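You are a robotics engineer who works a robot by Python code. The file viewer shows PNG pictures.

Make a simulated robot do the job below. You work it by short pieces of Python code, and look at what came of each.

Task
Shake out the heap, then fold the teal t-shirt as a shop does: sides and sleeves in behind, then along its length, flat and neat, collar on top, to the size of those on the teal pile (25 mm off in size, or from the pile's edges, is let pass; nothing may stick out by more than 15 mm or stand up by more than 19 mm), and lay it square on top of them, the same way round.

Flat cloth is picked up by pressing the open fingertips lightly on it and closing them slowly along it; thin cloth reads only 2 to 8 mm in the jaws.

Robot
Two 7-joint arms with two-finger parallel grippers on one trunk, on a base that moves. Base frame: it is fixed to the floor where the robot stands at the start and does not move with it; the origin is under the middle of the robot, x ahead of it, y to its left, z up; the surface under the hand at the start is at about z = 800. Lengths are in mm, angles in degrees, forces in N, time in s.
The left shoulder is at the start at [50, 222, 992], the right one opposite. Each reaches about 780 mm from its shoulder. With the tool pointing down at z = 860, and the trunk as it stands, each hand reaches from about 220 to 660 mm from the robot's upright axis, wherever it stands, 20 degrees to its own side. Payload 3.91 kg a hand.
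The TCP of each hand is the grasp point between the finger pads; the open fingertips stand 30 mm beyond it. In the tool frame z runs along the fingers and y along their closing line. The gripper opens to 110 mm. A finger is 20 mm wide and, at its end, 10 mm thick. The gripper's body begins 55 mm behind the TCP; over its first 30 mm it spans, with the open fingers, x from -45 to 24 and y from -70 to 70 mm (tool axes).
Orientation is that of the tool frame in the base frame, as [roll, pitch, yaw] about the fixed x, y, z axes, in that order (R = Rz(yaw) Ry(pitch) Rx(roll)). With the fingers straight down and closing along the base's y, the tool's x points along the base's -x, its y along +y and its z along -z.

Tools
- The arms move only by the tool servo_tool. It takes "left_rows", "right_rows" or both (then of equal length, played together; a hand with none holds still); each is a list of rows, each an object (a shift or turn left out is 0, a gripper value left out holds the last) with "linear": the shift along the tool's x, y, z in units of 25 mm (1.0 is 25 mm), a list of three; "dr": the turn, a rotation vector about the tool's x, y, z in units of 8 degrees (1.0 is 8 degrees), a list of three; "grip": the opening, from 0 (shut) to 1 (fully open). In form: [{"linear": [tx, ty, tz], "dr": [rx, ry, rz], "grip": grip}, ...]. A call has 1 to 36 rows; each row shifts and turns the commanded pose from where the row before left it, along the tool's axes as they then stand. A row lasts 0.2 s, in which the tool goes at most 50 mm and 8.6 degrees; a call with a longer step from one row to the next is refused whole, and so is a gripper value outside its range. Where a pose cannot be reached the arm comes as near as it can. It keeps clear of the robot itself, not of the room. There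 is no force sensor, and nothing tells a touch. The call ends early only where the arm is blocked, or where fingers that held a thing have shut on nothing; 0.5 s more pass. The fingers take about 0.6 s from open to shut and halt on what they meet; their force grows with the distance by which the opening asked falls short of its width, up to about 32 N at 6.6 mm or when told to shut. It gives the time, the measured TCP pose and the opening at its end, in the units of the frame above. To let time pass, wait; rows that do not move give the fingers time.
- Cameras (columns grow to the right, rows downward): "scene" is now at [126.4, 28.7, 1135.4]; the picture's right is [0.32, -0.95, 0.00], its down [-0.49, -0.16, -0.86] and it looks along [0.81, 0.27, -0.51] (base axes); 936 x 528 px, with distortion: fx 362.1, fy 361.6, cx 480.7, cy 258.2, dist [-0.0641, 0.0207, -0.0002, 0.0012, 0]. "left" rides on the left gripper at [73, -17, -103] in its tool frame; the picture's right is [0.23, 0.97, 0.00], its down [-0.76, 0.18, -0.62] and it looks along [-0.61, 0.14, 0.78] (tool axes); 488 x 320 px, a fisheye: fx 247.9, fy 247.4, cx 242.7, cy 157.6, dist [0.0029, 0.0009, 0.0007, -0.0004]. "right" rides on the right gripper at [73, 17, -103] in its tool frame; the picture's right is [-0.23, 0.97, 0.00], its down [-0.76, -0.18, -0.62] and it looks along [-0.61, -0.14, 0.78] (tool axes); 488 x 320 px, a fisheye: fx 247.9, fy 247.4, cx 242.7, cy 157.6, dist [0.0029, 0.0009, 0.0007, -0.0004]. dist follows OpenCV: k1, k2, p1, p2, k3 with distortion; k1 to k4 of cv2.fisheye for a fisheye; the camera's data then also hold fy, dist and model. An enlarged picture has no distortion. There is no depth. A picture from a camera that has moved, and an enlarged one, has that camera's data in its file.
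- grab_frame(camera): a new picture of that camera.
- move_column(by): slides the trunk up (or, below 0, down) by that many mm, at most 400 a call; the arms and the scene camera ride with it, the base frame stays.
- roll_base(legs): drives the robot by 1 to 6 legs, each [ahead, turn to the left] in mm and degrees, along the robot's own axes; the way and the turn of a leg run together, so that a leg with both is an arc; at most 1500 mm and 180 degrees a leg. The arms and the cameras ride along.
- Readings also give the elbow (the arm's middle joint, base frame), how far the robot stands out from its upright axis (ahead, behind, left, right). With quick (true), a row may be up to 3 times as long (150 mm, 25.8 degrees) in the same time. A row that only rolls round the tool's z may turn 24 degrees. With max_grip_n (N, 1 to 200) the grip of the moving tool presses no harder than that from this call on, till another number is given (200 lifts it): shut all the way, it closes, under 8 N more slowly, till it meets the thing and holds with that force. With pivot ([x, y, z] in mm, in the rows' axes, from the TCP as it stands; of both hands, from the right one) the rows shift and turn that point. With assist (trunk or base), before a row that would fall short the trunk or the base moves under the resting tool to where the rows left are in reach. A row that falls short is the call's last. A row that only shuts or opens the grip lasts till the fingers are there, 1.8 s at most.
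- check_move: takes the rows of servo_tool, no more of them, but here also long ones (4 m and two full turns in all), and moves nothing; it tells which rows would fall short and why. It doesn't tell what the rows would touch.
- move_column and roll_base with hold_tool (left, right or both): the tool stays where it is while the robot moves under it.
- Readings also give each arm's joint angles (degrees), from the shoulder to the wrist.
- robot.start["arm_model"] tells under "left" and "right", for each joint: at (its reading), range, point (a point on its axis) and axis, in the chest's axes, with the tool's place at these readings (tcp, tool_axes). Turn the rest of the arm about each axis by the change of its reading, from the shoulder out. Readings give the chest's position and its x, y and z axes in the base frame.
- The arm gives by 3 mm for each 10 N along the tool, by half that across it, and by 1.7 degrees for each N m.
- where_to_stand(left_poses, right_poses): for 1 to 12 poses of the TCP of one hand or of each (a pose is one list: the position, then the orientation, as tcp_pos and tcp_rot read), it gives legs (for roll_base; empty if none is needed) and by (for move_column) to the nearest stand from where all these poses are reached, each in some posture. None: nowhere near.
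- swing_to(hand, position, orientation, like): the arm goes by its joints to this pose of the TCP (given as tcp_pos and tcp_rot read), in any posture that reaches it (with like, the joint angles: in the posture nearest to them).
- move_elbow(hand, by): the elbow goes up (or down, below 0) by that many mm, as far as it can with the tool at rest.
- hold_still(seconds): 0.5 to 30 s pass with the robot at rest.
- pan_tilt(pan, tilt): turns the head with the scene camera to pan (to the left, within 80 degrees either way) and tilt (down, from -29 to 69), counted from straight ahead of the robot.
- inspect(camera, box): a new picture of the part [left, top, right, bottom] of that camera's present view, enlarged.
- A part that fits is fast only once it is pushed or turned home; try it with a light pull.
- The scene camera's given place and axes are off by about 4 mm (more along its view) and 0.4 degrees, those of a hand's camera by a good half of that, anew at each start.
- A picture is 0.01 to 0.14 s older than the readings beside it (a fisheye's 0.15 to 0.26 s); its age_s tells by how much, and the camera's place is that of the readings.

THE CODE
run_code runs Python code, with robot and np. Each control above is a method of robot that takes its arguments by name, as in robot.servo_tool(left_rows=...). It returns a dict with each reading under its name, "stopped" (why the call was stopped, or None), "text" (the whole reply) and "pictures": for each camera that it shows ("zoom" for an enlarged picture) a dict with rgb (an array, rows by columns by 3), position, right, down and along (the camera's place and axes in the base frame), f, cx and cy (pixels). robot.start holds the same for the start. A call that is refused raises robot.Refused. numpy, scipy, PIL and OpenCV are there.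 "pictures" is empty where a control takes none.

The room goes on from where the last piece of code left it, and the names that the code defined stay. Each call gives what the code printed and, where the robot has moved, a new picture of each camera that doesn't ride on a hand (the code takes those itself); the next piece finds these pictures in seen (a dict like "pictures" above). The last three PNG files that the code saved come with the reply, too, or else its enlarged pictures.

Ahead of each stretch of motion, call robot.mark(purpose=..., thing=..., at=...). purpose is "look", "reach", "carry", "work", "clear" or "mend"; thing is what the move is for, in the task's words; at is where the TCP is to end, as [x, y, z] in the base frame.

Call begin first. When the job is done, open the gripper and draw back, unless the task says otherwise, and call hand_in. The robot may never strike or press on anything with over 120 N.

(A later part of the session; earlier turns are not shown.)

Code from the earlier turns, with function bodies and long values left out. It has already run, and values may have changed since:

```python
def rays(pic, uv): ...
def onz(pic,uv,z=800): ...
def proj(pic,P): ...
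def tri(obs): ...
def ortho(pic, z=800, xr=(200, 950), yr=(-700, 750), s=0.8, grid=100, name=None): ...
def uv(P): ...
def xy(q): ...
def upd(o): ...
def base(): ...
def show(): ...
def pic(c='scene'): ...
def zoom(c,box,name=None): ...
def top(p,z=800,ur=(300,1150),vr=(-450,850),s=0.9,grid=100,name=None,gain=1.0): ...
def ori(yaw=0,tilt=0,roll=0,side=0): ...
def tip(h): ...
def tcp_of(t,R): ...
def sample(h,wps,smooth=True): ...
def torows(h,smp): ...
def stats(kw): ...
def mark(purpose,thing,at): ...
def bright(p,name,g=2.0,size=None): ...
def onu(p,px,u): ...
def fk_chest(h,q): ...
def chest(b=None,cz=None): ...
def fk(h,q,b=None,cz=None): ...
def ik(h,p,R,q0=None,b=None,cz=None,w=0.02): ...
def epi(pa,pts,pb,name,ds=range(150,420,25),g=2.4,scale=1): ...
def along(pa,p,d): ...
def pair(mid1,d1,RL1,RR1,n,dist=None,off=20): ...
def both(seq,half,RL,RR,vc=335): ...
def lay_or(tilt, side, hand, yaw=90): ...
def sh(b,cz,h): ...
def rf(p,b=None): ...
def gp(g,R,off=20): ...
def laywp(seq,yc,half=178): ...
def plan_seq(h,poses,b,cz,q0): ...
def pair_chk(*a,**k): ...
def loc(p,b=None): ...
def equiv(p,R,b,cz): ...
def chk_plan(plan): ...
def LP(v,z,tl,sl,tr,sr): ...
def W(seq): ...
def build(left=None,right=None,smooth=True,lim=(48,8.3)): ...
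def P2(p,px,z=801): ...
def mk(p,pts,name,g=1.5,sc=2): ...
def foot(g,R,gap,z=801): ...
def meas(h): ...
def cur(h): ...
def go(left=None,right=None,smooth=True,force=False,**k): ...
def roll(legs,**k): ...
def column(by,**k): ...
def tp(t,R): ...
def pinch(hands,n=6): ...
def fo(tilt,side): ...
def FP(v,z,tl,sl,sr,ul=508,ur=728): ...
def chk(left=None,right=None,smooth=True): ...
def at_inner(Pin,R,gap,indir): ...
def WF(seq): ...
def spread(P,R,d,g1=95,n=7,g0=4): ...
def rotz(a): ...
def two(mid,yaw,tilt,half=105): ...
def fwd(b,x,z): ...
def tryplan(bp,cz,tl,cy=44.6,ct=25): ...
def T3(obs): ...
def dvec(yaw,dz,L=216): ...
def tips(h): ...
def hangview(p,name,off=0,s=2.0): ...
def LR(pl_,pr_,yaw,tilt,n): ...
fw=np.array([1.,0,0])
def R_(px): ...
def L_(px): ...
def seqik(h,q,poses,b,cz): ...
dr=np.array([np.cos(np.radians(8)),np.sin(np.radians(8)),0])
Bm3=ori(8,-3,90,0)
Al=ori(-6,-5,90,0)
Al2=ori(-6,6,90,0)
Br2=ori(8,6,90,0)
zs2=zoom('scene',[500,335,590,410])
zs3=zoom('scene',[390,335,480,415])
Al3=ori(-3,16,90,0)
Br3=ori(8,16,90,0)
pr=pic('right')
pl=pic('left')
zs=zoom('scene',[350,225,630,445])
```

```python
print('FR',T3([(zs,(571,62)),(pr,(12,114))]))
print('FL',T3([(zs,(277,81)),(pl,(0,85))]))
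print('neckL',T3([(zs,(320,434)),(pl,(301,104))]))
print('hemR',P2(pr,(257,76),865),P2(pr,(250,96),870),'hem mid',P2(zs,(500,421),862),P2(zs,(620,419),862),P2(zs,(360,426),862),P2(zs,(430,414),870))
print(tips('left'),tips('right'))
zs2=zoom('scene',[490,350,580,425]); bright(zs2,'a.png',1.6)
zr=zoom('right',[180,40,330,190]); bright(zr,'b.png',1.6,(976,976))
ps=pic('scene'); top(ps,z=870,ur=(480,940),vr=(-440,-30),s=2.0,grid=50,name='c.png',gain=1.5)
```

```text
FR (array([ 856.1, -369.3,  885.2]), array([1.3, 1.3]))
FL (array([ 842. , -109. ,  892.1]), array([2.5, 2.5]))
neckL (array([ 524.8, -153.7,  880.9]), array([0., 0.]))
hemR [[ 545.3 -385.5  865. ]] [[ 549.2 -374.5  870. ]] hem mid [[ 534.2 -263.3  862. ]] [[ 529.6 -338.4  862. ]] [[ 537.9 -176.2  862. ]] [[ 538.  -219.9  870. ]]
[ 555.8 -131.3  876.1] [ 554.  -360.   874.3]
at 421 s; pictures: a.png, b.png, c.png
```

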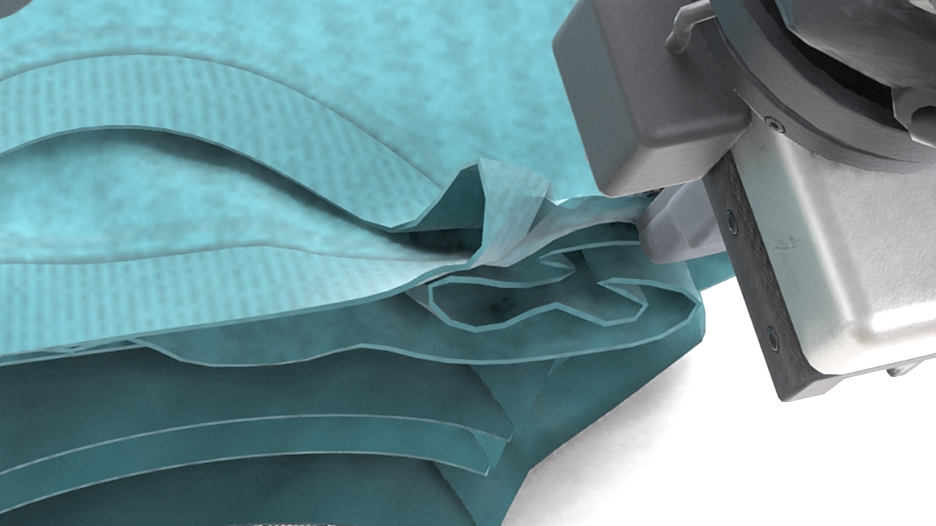

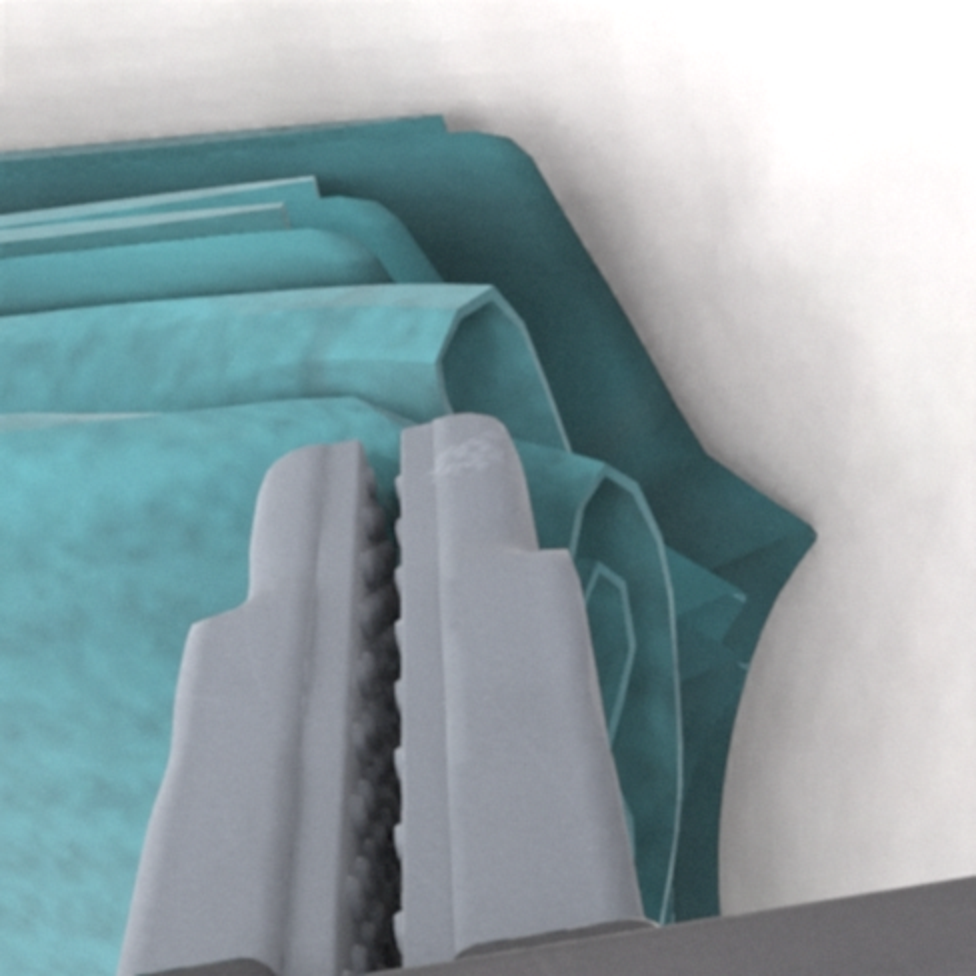

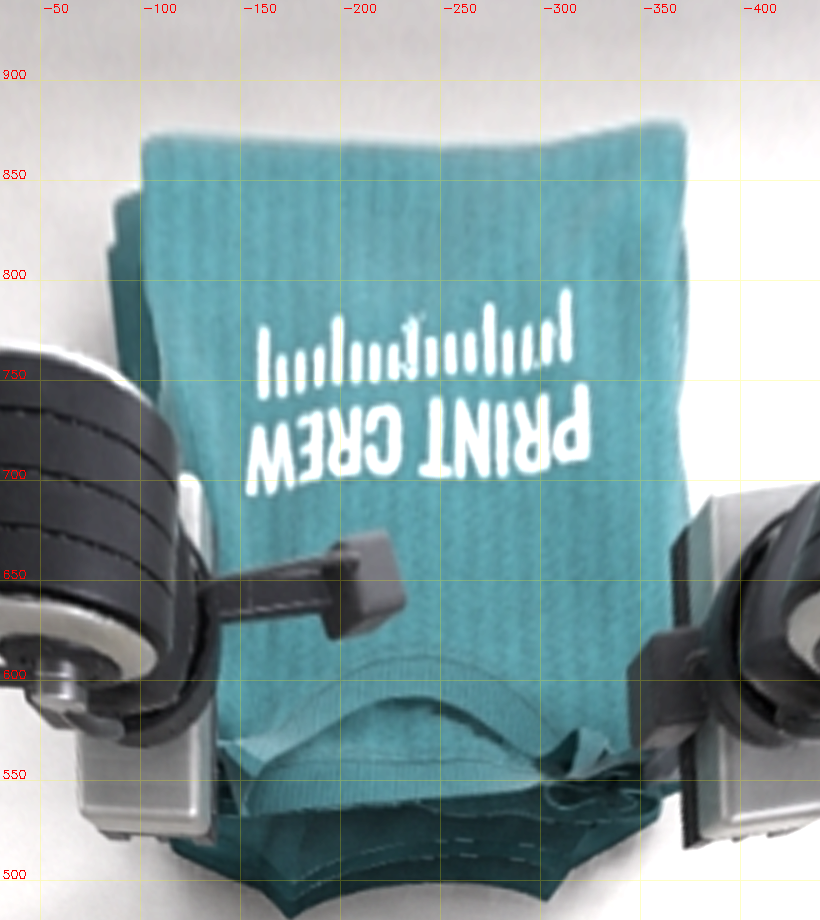

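```python
Al4=ori(-3,4,90,0); Br4=ori(8,4,90,0)
PHL=np.array([558.,-131,868]); PHR=np.array([550.5,-360,867])
mark('clear','teal t-shirt: let go of both shoulders',at_inner(PHR,Br4,44,dr))
go(left=[(2,at_inner(PHL+[0,0,2],Al3,4,fw),Al3,None),(4,at_inner(PHL,Al4,44,fw),Al4,(4/110,44/110))],
   right=[(2,at_inner(PHR+[0,0,2],Br3,3,dr),Br3,None),(4,at_inner(PHR,Br4,44,dr),Br4,(3/110,44/110))],smooth=False)
zr=zoom('right',[150,30,350,200]); bright(zr,'a.png',1.6,(976,976))
zl=zoom('left',[140,0,360,190]); bright(zl,'b.png',1.3,(976,976))
zs=zoom('scene',[390,330,600,445]); bright(zs,'c.png',1.6)
```

```text
left meas-cmd [ 0.1 -0.1  0.4]
right meas-cmd [0.9 0.3 0.8]
left uvz [ 534.1 -129.9  896.8] rot [-175.7, -0.1, -107.0] gap 44.5 q [81.5, 31.5, -109.9, 109.3, -110.2, 69.3, -5.0] elb [ 483.   137.9 1191. ]
right uvz [ 527.6 -363.   896.2] rot [-175.8, 0.1, -96.1] gap 43.9 q [69.5, 40.1, -94.9, 109.2, -114.8, 76.3, 150.4] elb [ 388.9 -617.3 1150. ]
base [ 145.7 -200.1   -4.5] chest z 1236.1 t 422.8 out [450.0, 290.0, 430.0, 460.0] head [-0.1, 40.1]
at 423 s; pictures: scene, a.png, b.png, c.png
```

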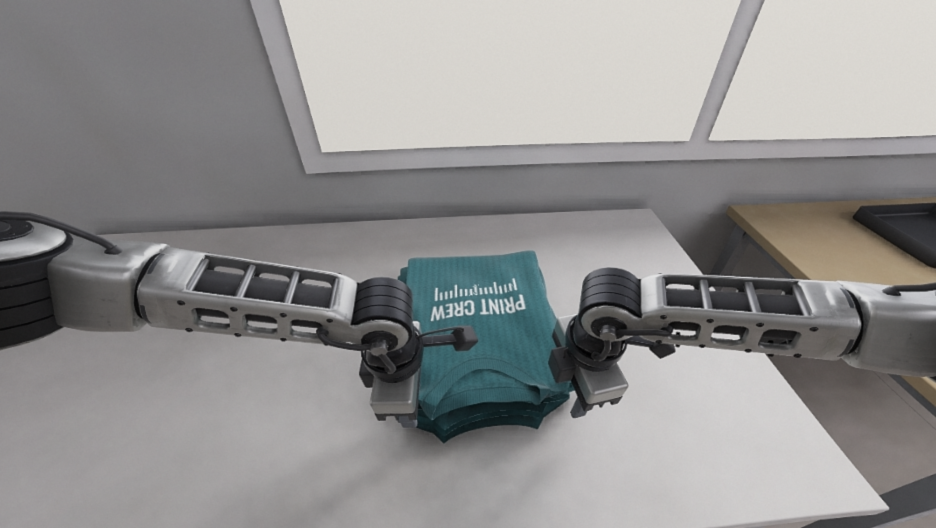

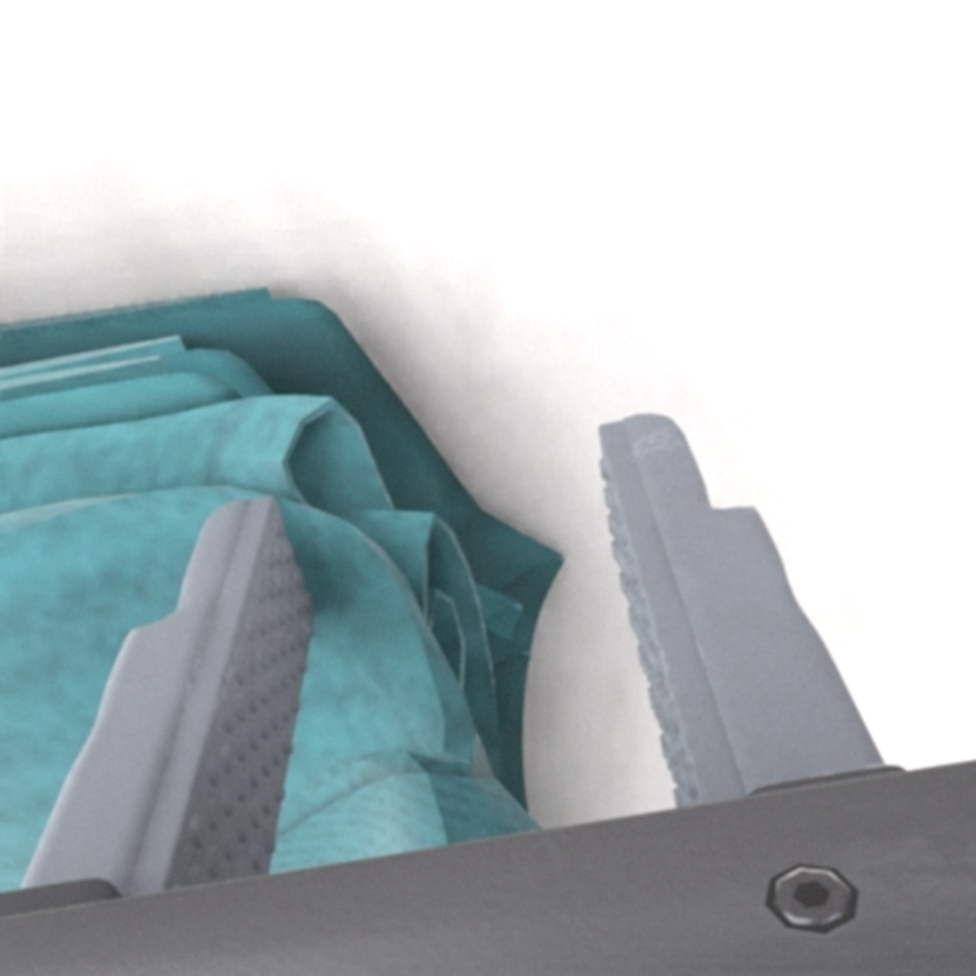

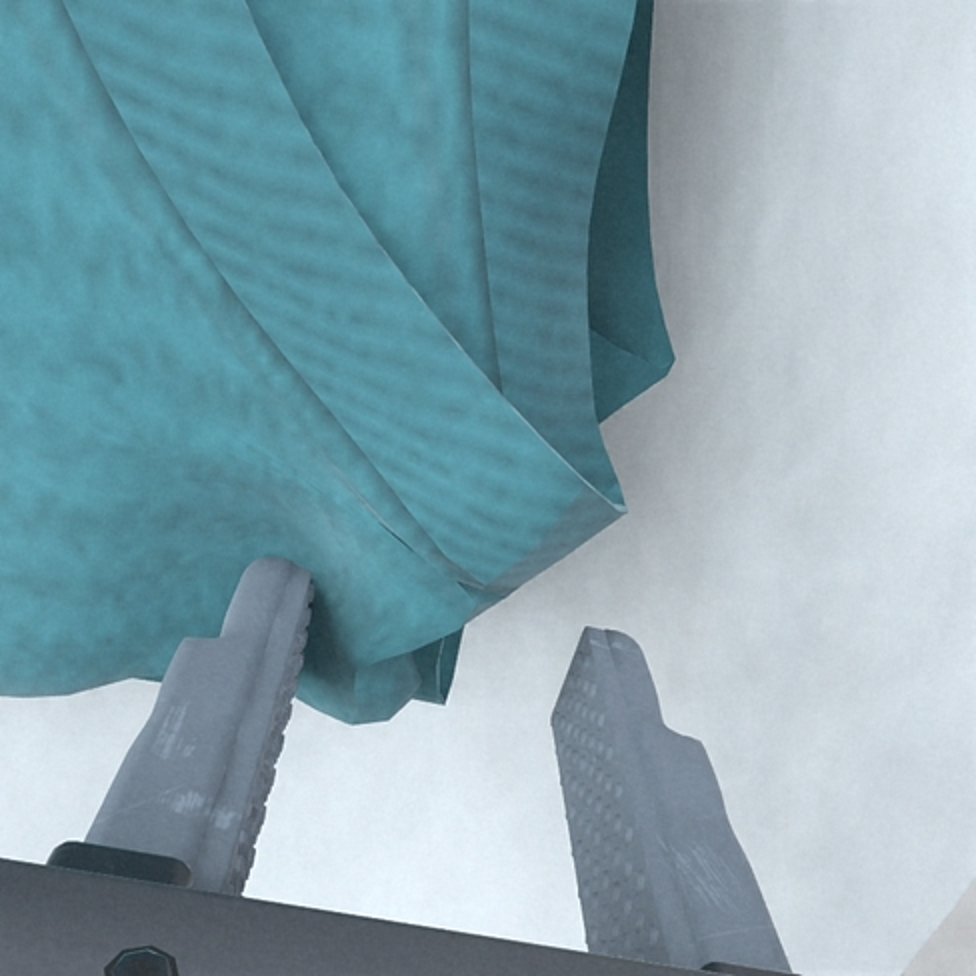

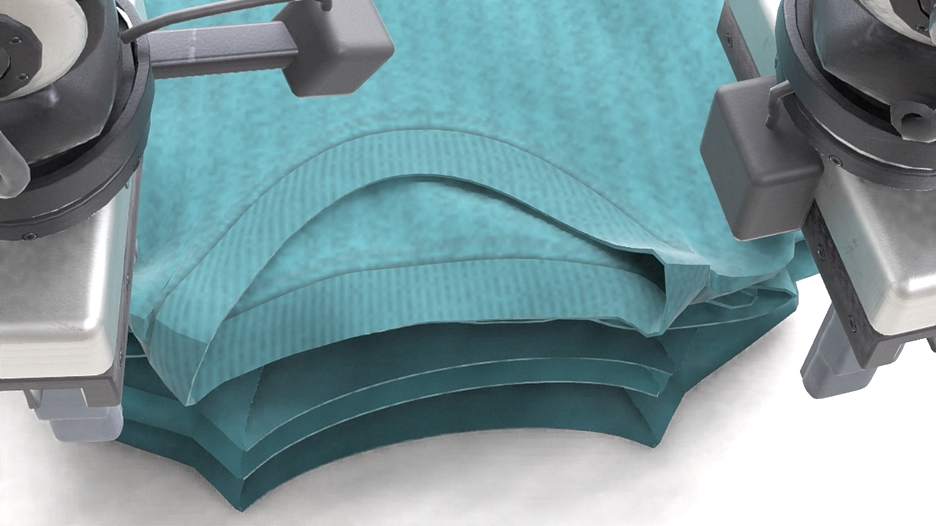

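```python
RF=ori(4,32,180,0)
print(np.round(np.array([uv(c) for c in RF.T]),2))
mark('reach','teal t-shirt: the fold end',tp([842,-325,925],RF))
go(left=[(3,at_inner(PHL+[4,0,50],Al4,44,fw),Al4,None)],right=[(3,at_inner(PHR+[4,0,50],Br4,44,dr),Br4,None)])
roll([[54,0]])
wl=[(12,tp([830,-146,922],RF),RF,44/110)]; wr=[(12,tp([843,-332,922],RF),RF,44/110)]
chk(wl+[(2,tp([842,-127,872],RF),RF,None)],wr+[(2,tp([868,-312,872],RF),RF,None)],False)
go(left=wl,right=wr)
ps=pic('scene'); pr=pic('right'); pl=pic('left'); bright(pr,'a.png',1.5,(976,640)); bright(pl,'b.png',1.3,(976,640))
zs=zoom('scene',[350,240,650,500]); bright(zs,'c.png',1.6)
```

```text
[[ 0.8  0.1  0.5]
 [ 0.1 -1.  -0. ]
 [ 0.5  0.  -0.8]]
left meas-cmd [-0.3  0.7 -0.6]
right meas-cmd [ 0.5 -0.2 -0.5]
left uvz [ 537.7 -129.1  945.8] rot [-176.2, -0.1, -106.9] gap 44.4 q [86.6, 33.4, -106.1, 112.5, -103.7, 74.0, -6.6] elb [ 483.   146.2 1215. ]
right uvz [ 531.2 -363.6  944.9] rot [-176.0, 0.0, -96.1] gap 43.5 q [74.0, 41.3, -91.2, 112.4, -109.1, 81.9, 150.2] elb [ 392.3 -622.6 1170. ]
base [ 145.6 -200.    -4.5] chest z 1236.0 t 423.9 out [450.0, 290.0, 430.0, 460.0] head [-0.1, 40.1]
left uvz [ 591.8 -133.5  945.3] rot [-176.2, -0.1, -106.9] gap 44.4 q [86.6, 33.3, -106.1, 112.4, -103.7, 74.0, -6.6] elb [ 536.6  142.  1215. ]
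right uvz [ 585.2 -367.9  944.8] rot [-176.0, 0.0, -96.1] gap 43.5 q [74.0, 41.3, -91.2, 112.5, -109.1, 81.9, 150.2] elb [ 445.9 -626.8 1170. ]
base [ 198.9 -204.3   -4.5] chest z 1236.0 t 425.1 out [450.0, 290.0, 430.0, 460.0] head [-0.1, 40.1]
every row is in reach
left meas-cmd [-0.3 -0.3  0.2]
right meas-cmd [-0.1 -0.   0.1]
left uvz [ 813.8 -147.4  947.6] rot [-179.8, -31.9, -10.2] gap 44.4 q [76.7, 20.2, -93.4, 73.3, -130.8, 66.5, 72.2] elb [ 551.8   76.8 1168. ]
right uvz [ 827.1 -333.1  947.5] rot [180.0, -32.3, -10.2] gap 43.5 q [80.8, 17.1, -100.2, 64.6, -118.7, 51.9, 52.6] elb [ 512.9 -519.4 1185. ]
base [ 199.3 -204.4   -4.5] chest z 1235.1 t 430.4 out [660.0, 290.0, 370.0, 360.0] head [-0.1, 40.1]
at 430 s; pictures: scene, a.png, b.png, c.png
```

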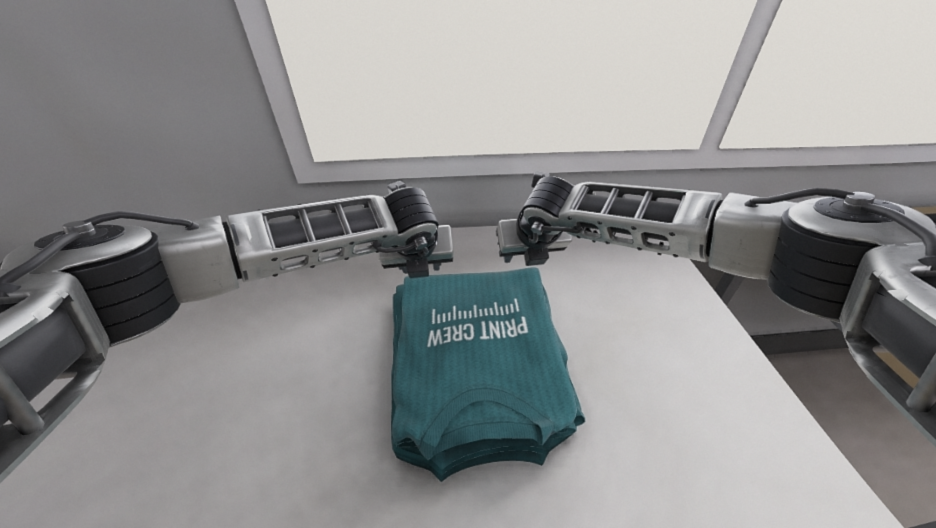

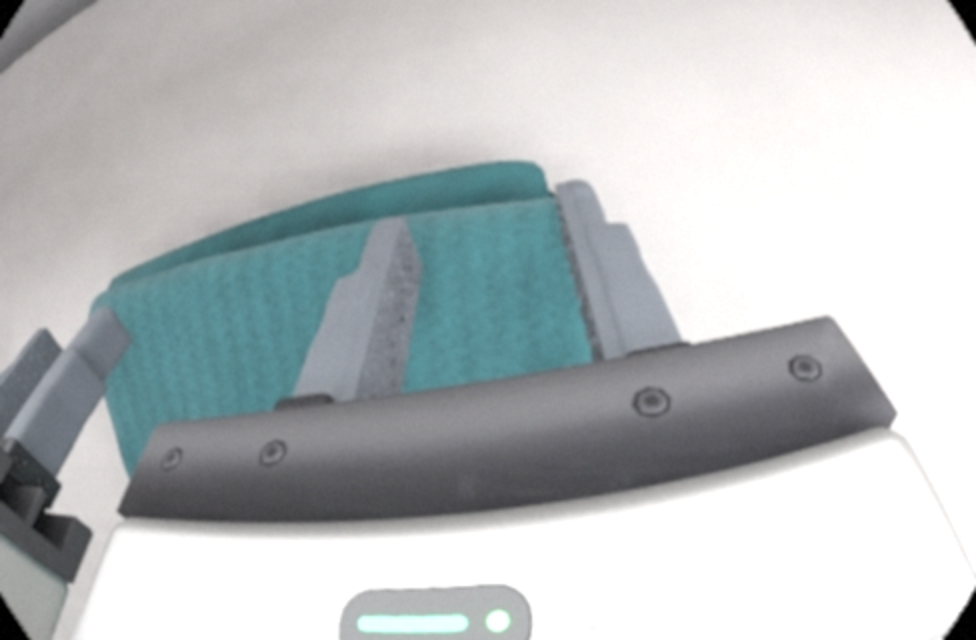

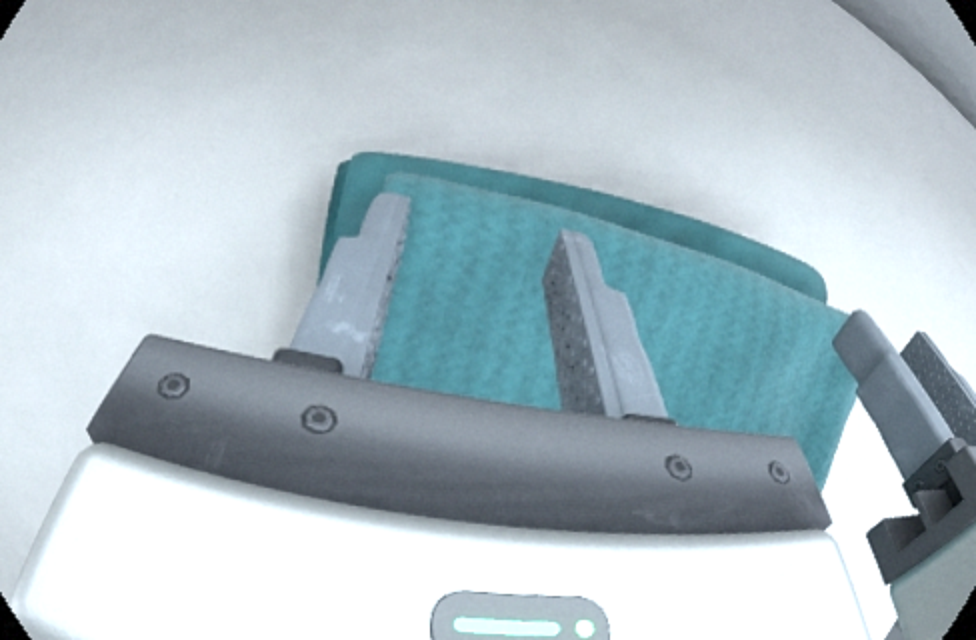

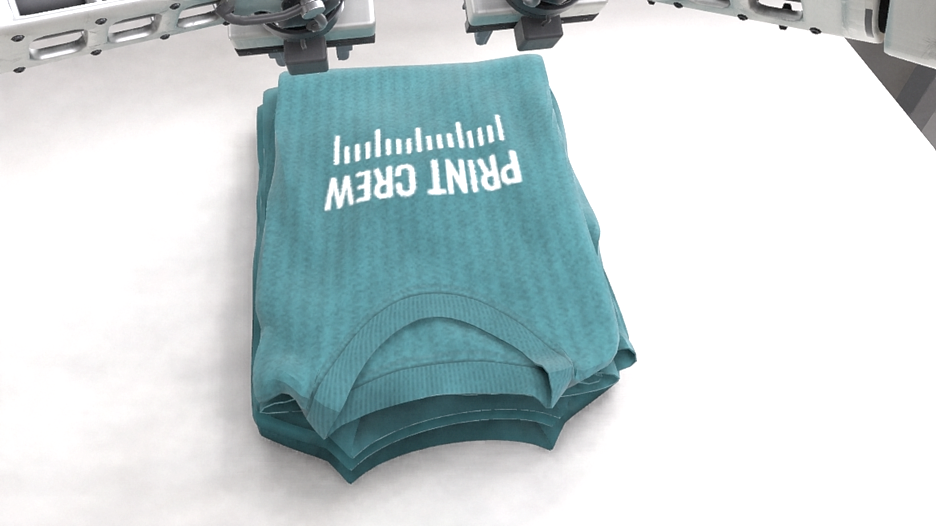

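```python
top(zs,z=872,ur=(480,920),vr=(-440,-30),s=2.0,grid=50,name='a.png',gain=1.5)
zn=zoom('scene',[380,380,600,490]); bright(zn,'b.png',1.7)
zl=zoom('left',[140,50,300,190]); bright(zl,'c.png',1.3,(976,976))
print('FL',T3([(zs,(279,74)),(pl,(194,87))]))
print('FR',T3([(zs,(541,56)),(pr,(278,98)),(pl,(426,157))]))
print('pile FL',P2(pl,(178,77),850),'pile FR',P2(pr,(269,81),850), T3([(pl,(411,136)),(pr,(269,81))]))
for px in [(194,87),(230,94),(270,105),(330,124),(400,147)]: print(P2(pl,px,875))
for px in [(278,98),(240,102),(170,114),(100,131),(55,146)]: print(P2(pr,px,875))
```

```text
FL (array([ 845. , -107. ,  886.5]), array([1.7, 1.7]))
FR (array([ 855.7, -362.3,  877.9]), array([8.2, 5.2, 5.2]))
pile FL [[855.6 -87.7 850. ]] pile FR [[ 877.6 -352.6  850. ]] (array([ 875.8, -352.7,  848.5]), array([2.1, 2.1]))
[[ 846.7 -107.3  875. ]]
[[ 848.5 -136.5  875. ]]
[[ 848.8 -170.1  875. ]]
[[ 849.  -226.3  875. ]]
[[ 851.8 -313.5  875. ]]
[[ 858.  -357.6  875. ]]
[[ 858.9 -326.9  875. ]]
[[ 858.5 -265.5  875. ]]
[[ 856.2 -185.9  875. ]]
[[ 851.6 -111.1  875. ]]
at 430 s; pictures: a.png, b.png, c.png
```

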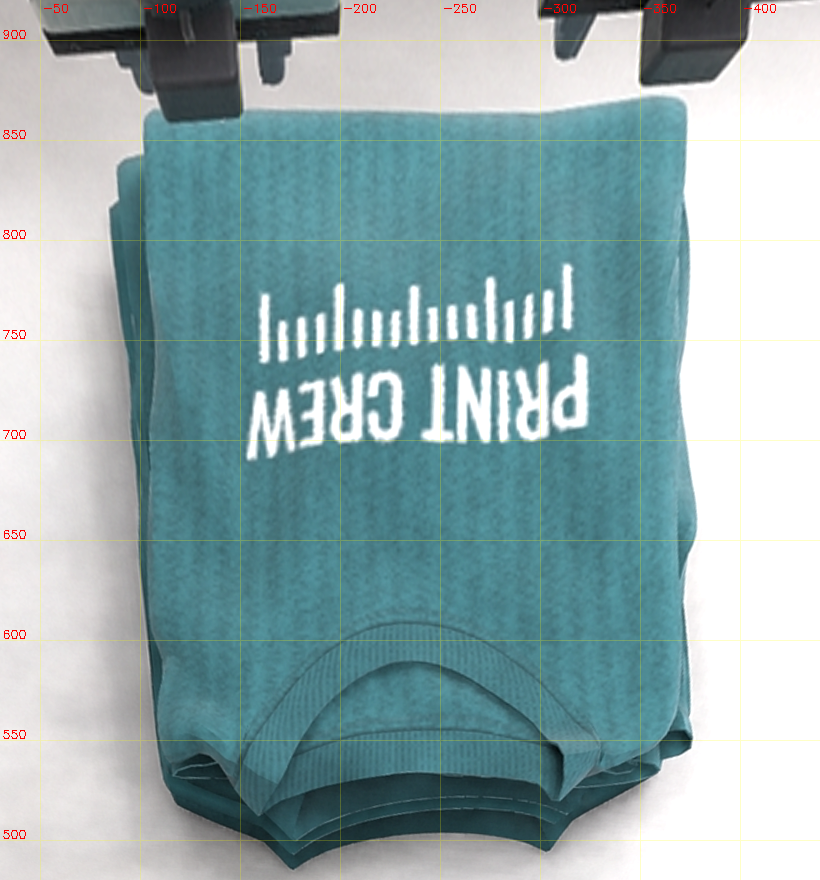

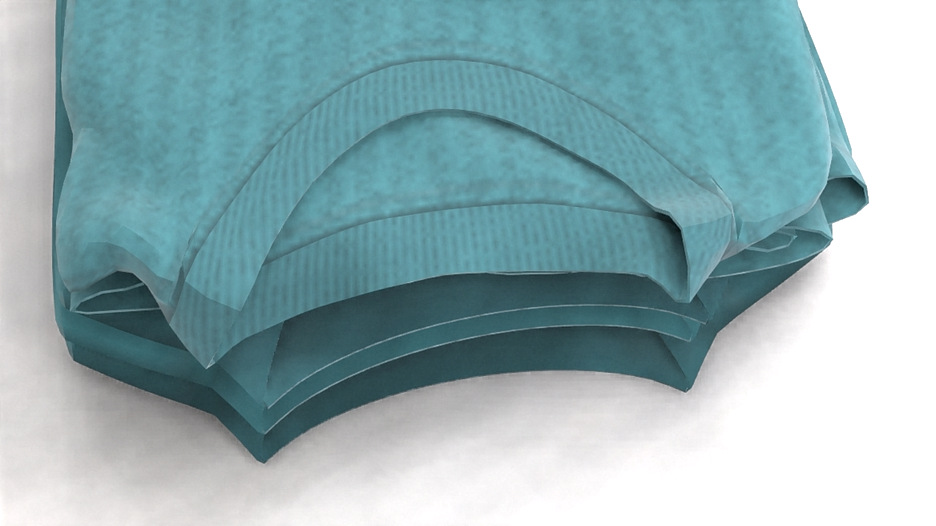

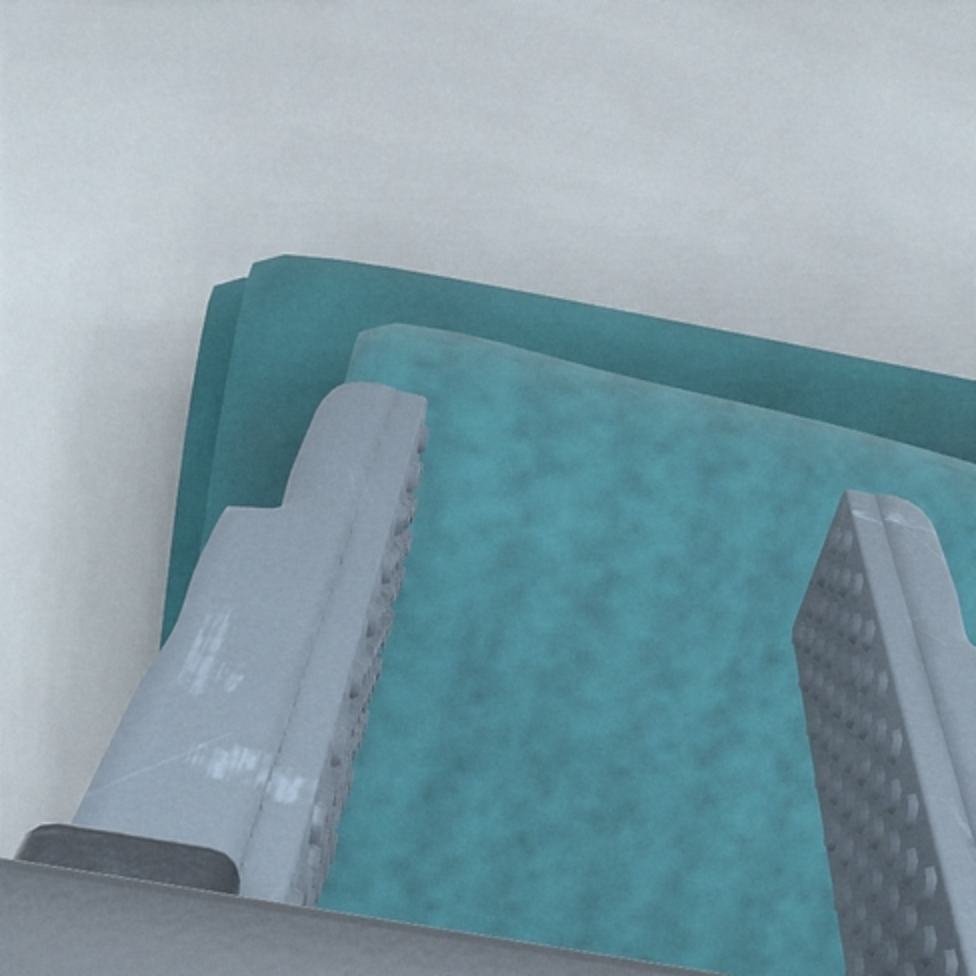

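```python
mark('work','teal t-shirt: press the fold flat',tp([852,-331,870],RF))
go(left=[(2,tp([837,-146,893],RF),RF,None),(4,tp([842,-146,870],RF),RF,None)],right=[(2,tp([847,-331,893],RF),RF,None),(4,tp([852,-331,870],RF),RF,None)])
ps=pic('scene'); pr=pic('right'); pl=pic('left'); bright(pr,'a.png',1.5,(976,640)); bright(pl,'b.png',1.3,(976,640))
zs=zoom('scene',[350,240,650,500]); bright(zs,'c.png',1.6)
```

```text
left meas-cmd [-0.6 -0.1  3.2]
right meas-cmd [-1.1  0.7  2.7]
left uvz [ 825.5 -147.2  898.6] rot [179.5, -32.4, -9.9] gap 44.4 q [71.7, 16.6, -94.4, 63.9, -133.6, 59.1, 71.1] elb [ 547.9   59.3 1142. ]
right uvz [ 835.1 -331.4  898.1] rot [-179.8, -32.0, -9.8] gap 43.7 q [75.1, 12.4, -100.5, 53.8, -118.5, 46.0, 48.1] elb [ 512.9 -494.6 1156. ]
base [ 199.3 -204.4   -4.5] chest z 1235.2 t 432.1 out [670.0, 290.0, 350.0, 340.0] head [-0.1, 40.1]
at 432 s; pictures: scene, a.png, b.png, c.png
```

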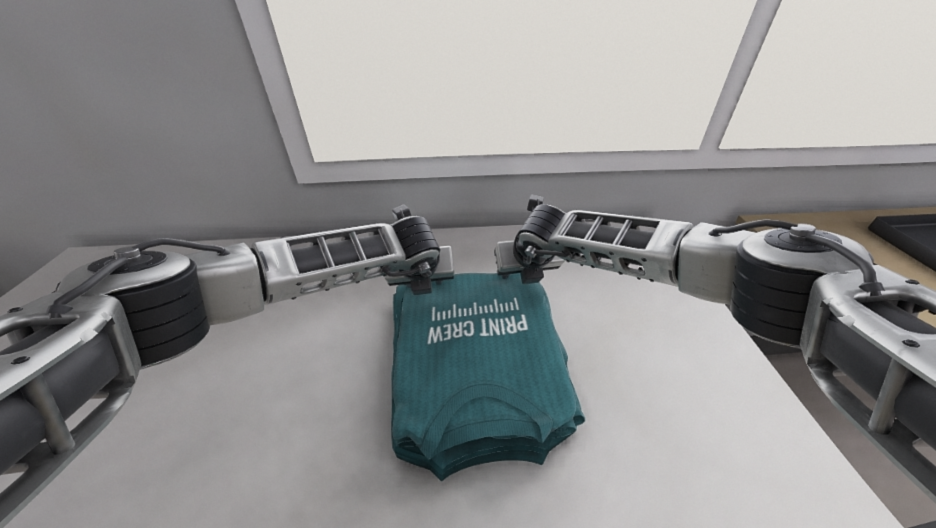

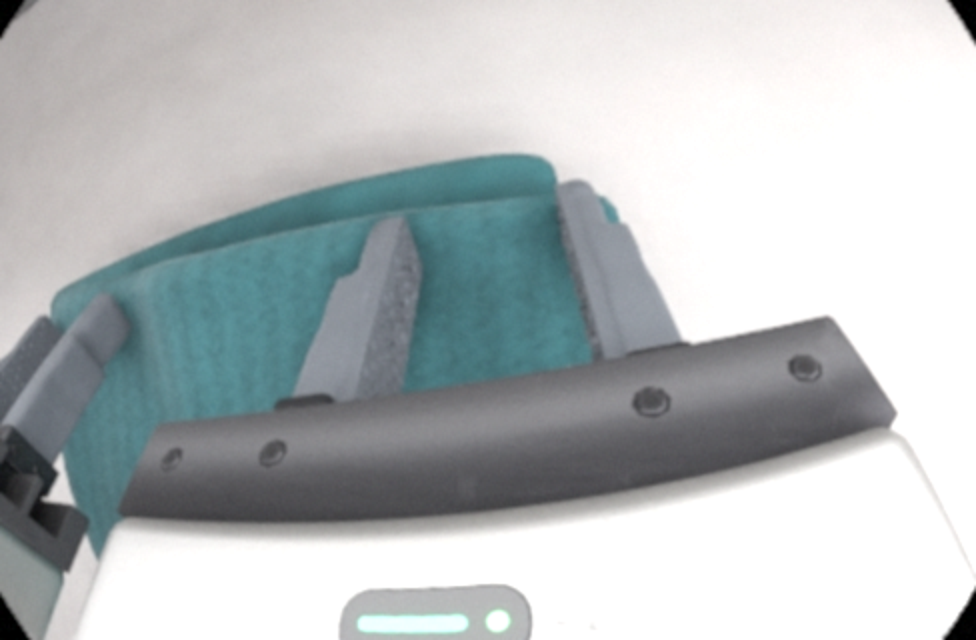

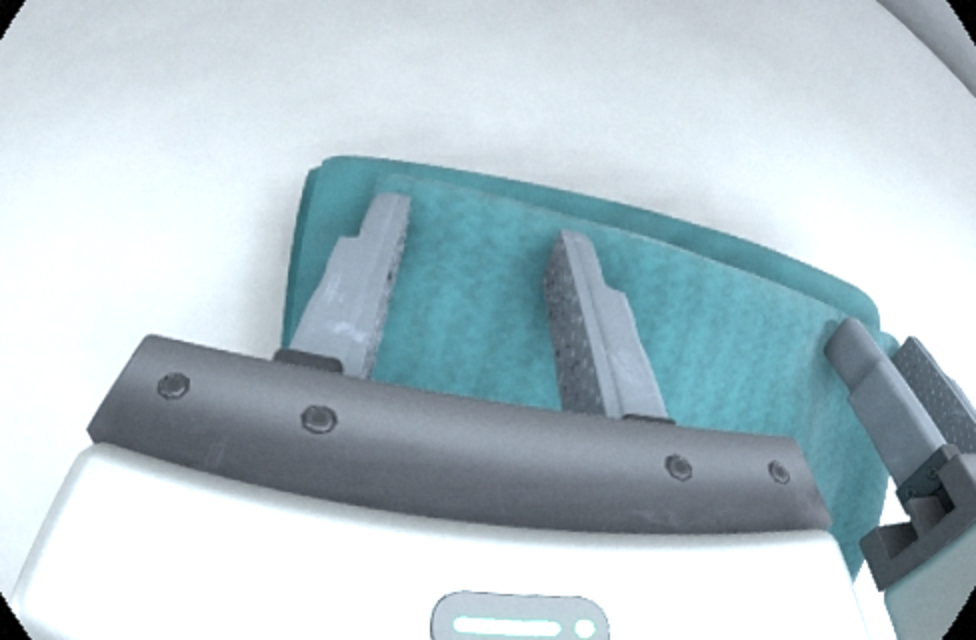

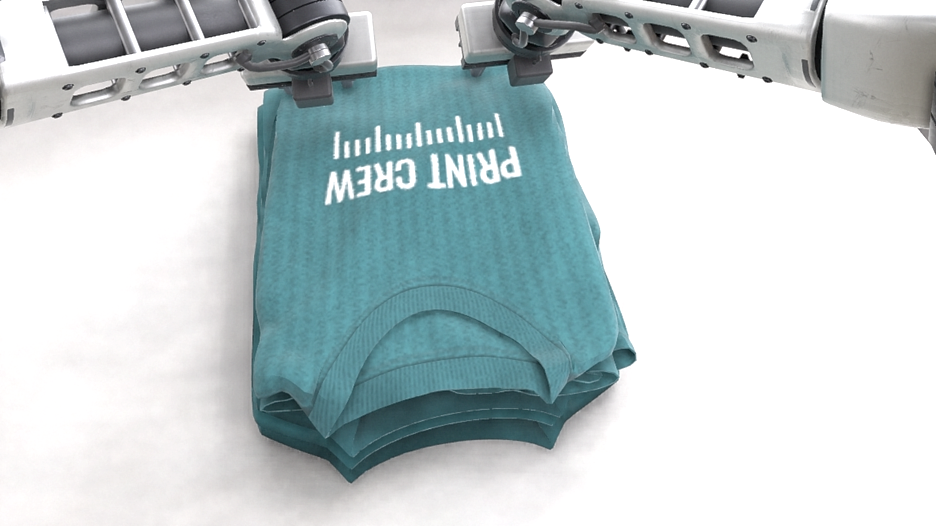

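```python
mark('work','teal t-shirt: slide it square on the pile',tp([868,-312,872],RF))
go(left=[(1,tp([842,-146,871.8],RF),RF,None),(4,tp([845,-136,871.8],RF),RF,None)],right=[(1,tp([852,-331,871.4],RF),RF,None),(4,tp([861,-321,871.4],RF),RF,None)],smooth=False)
ps=pic('scene'); pr=pic('right'); pl=pic('left'); bright(pr,'a.png',1.5,(976,640)); bright(pl,'b.png',1.3,(976,640))
zs=zoom('scene',[350,240,650,500]); bright(zs,'c.png',1.6)
```

```text
left meas-cmd [-0.2 -1.3  1.5]
right meas-cmd [-0.6 -1.1  0.7]
left uvz [ 828.9 -138.4  898.7] rot [179.3, -32.4, -9.9] gap 44.5 q [71.7, 17.9, -94.2, 64.3, -133.2, 58.4, 70.1] elb [ 546.5   65.1 1143. ]
right uvz [ 844.6 -323.2  897.5] rot [-179.9, -31.8, -9.8] gap 43.5 q [74.7, 9.1, -99.8, 48.5, -116.8, 45.8, 45.3] elb [ 516.1 -478.4 1154. ]
base [ 199.4 -204.3   -4.5] chest z 1235.1 t 433.7 out [680.0, 290.0, 360.0, 320.0] head [-0.1, 40.1]
at 434 s; pictures: scene, a.png, b.png, c.png
```

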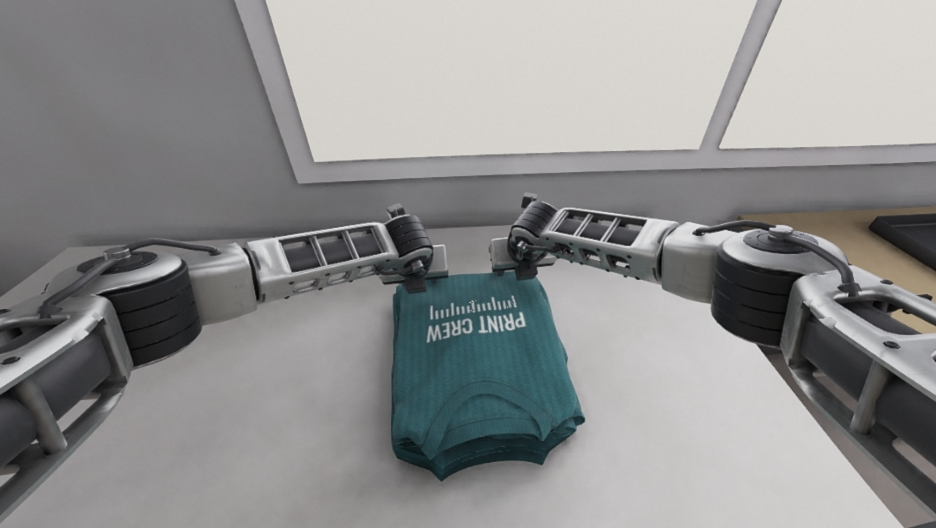

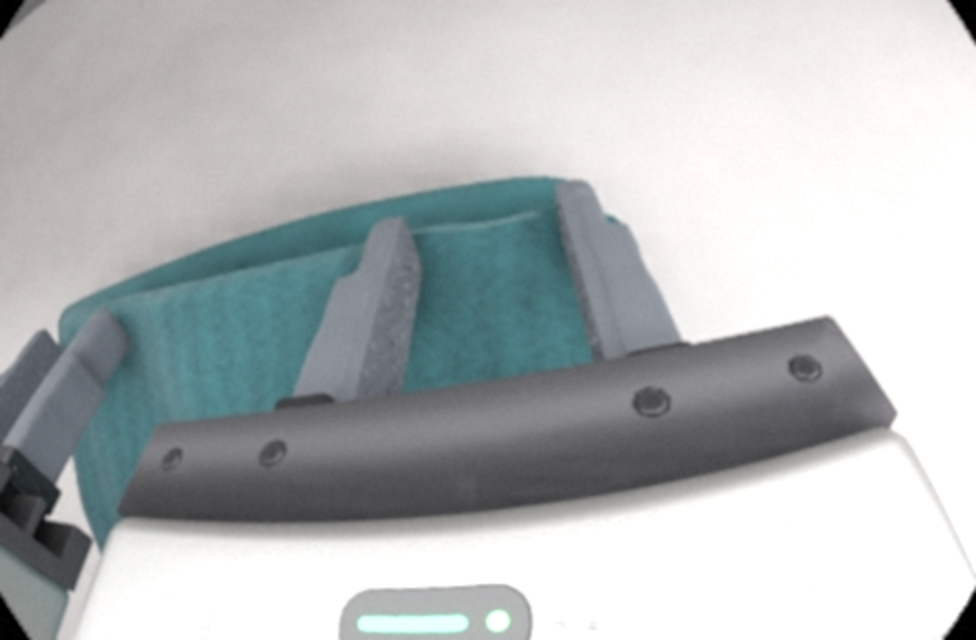

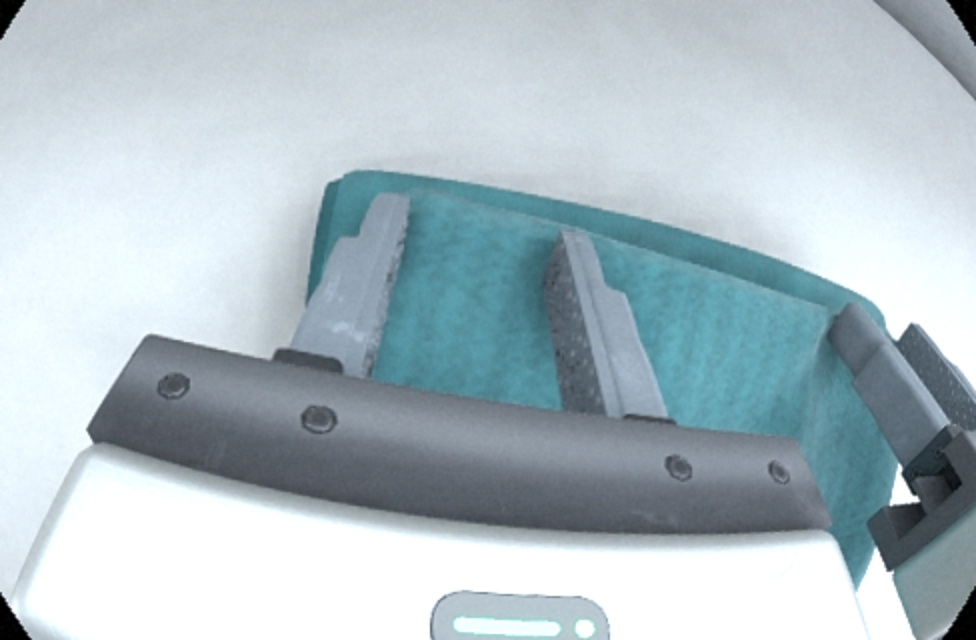

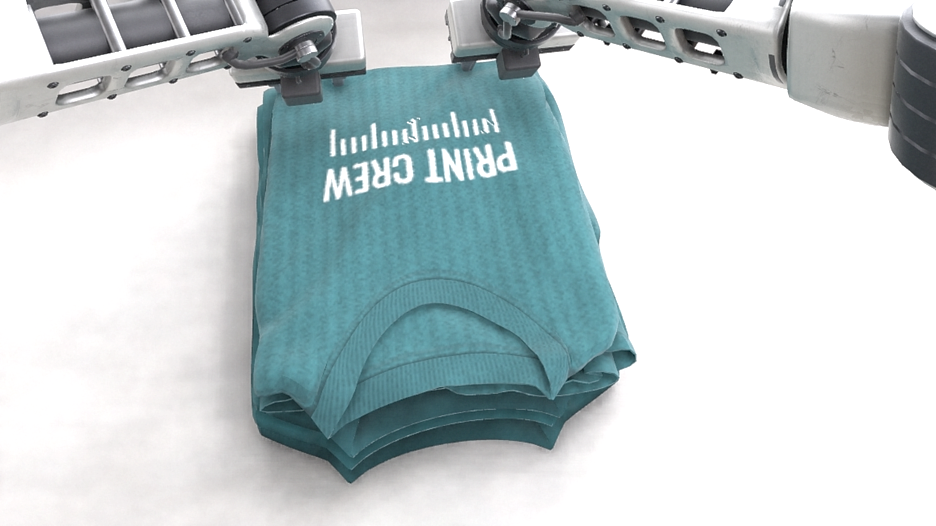

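```python
RLs=ori(4,32,180,-13); RRs=ori(4,32,180,13)
def corners(tcp,R,gap):
    A=np.array([uv(c) for c in R.T])
    t=np.array(tcp)+30*A[2]
    return np.array([t+sx*10*A[0]+sy*(gap/2+k)*A[1] for sy in (-1,1) for k in (0,10) for sx in (-1,1)])
inL=np.array([0,-1.,0]); inR=np.array([0,1.,0])
PiL=np.array([832.,-136,872.5]); PiR=np.array([843.,-335,872.3])
print(corners(at_inner(PiL,RLs,44,inL),RLs,44).round(1))
print(corners(at_inner(PiR,RRs,46,inR),RRs,46).round(1))
chk([(3,at_inner(PiL,RLs,44,inL),RLs,None),(3,at_inner(PiL+[10,22,30],RLs,4,inL),RLs,None),(3,at_inner(PiL+[8,20,0],RF,70,inL),RF,None)],
    [(3,at_inner(PiR,RRs,46,inR),RRs,None),(3,at_inner(PiR+[24,22,30],RRs,4,inR),RRs,None),(3,at_inner(PiR+[22,20,0],RF,70,inR),RF,None)],False)
zl=zoom('left',[130,60,260,200]); bright(zl,'a.png',1.3,(976,976))
zr=zoom('right',[230,60,370,200]); bright(zr,'b.png',1.5,(976,976))
top(zs,z=868,ur=(480,920),vr=(-440,-30),s=2.0,grid=50,name='c.png',gain=1.5)
```

```text
[[ 825.8  -93.5  858.8]
 [ 842.7  -92.3  869.4]
 [ 826.3  -83.7  856.9]
 [ 843.2  -82.5  867.5]
 [ 823.5 -136.6  867.2]
 [ 840.5 -135.4  877.8]
 [ 823.  -146.4  869.1]
 [ 840.  -145.2  879.7]]
[[ 834.5 -335.6  867. ]
 [ 851.5 -334.4  877.6]
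 [ 832.7 -326.   868.9]
 [ 849.6 -324.8  879.5]
 [ 843.1 -379.9  858.2]
 [ 860.1 -378.7  868.8]
 [ 845.  -389.6  856.3]
 [ 861.9 -388.4  866.9]]
every row is in reach
at 434 s; pictures: scene, a.png, b.png, c.png
```

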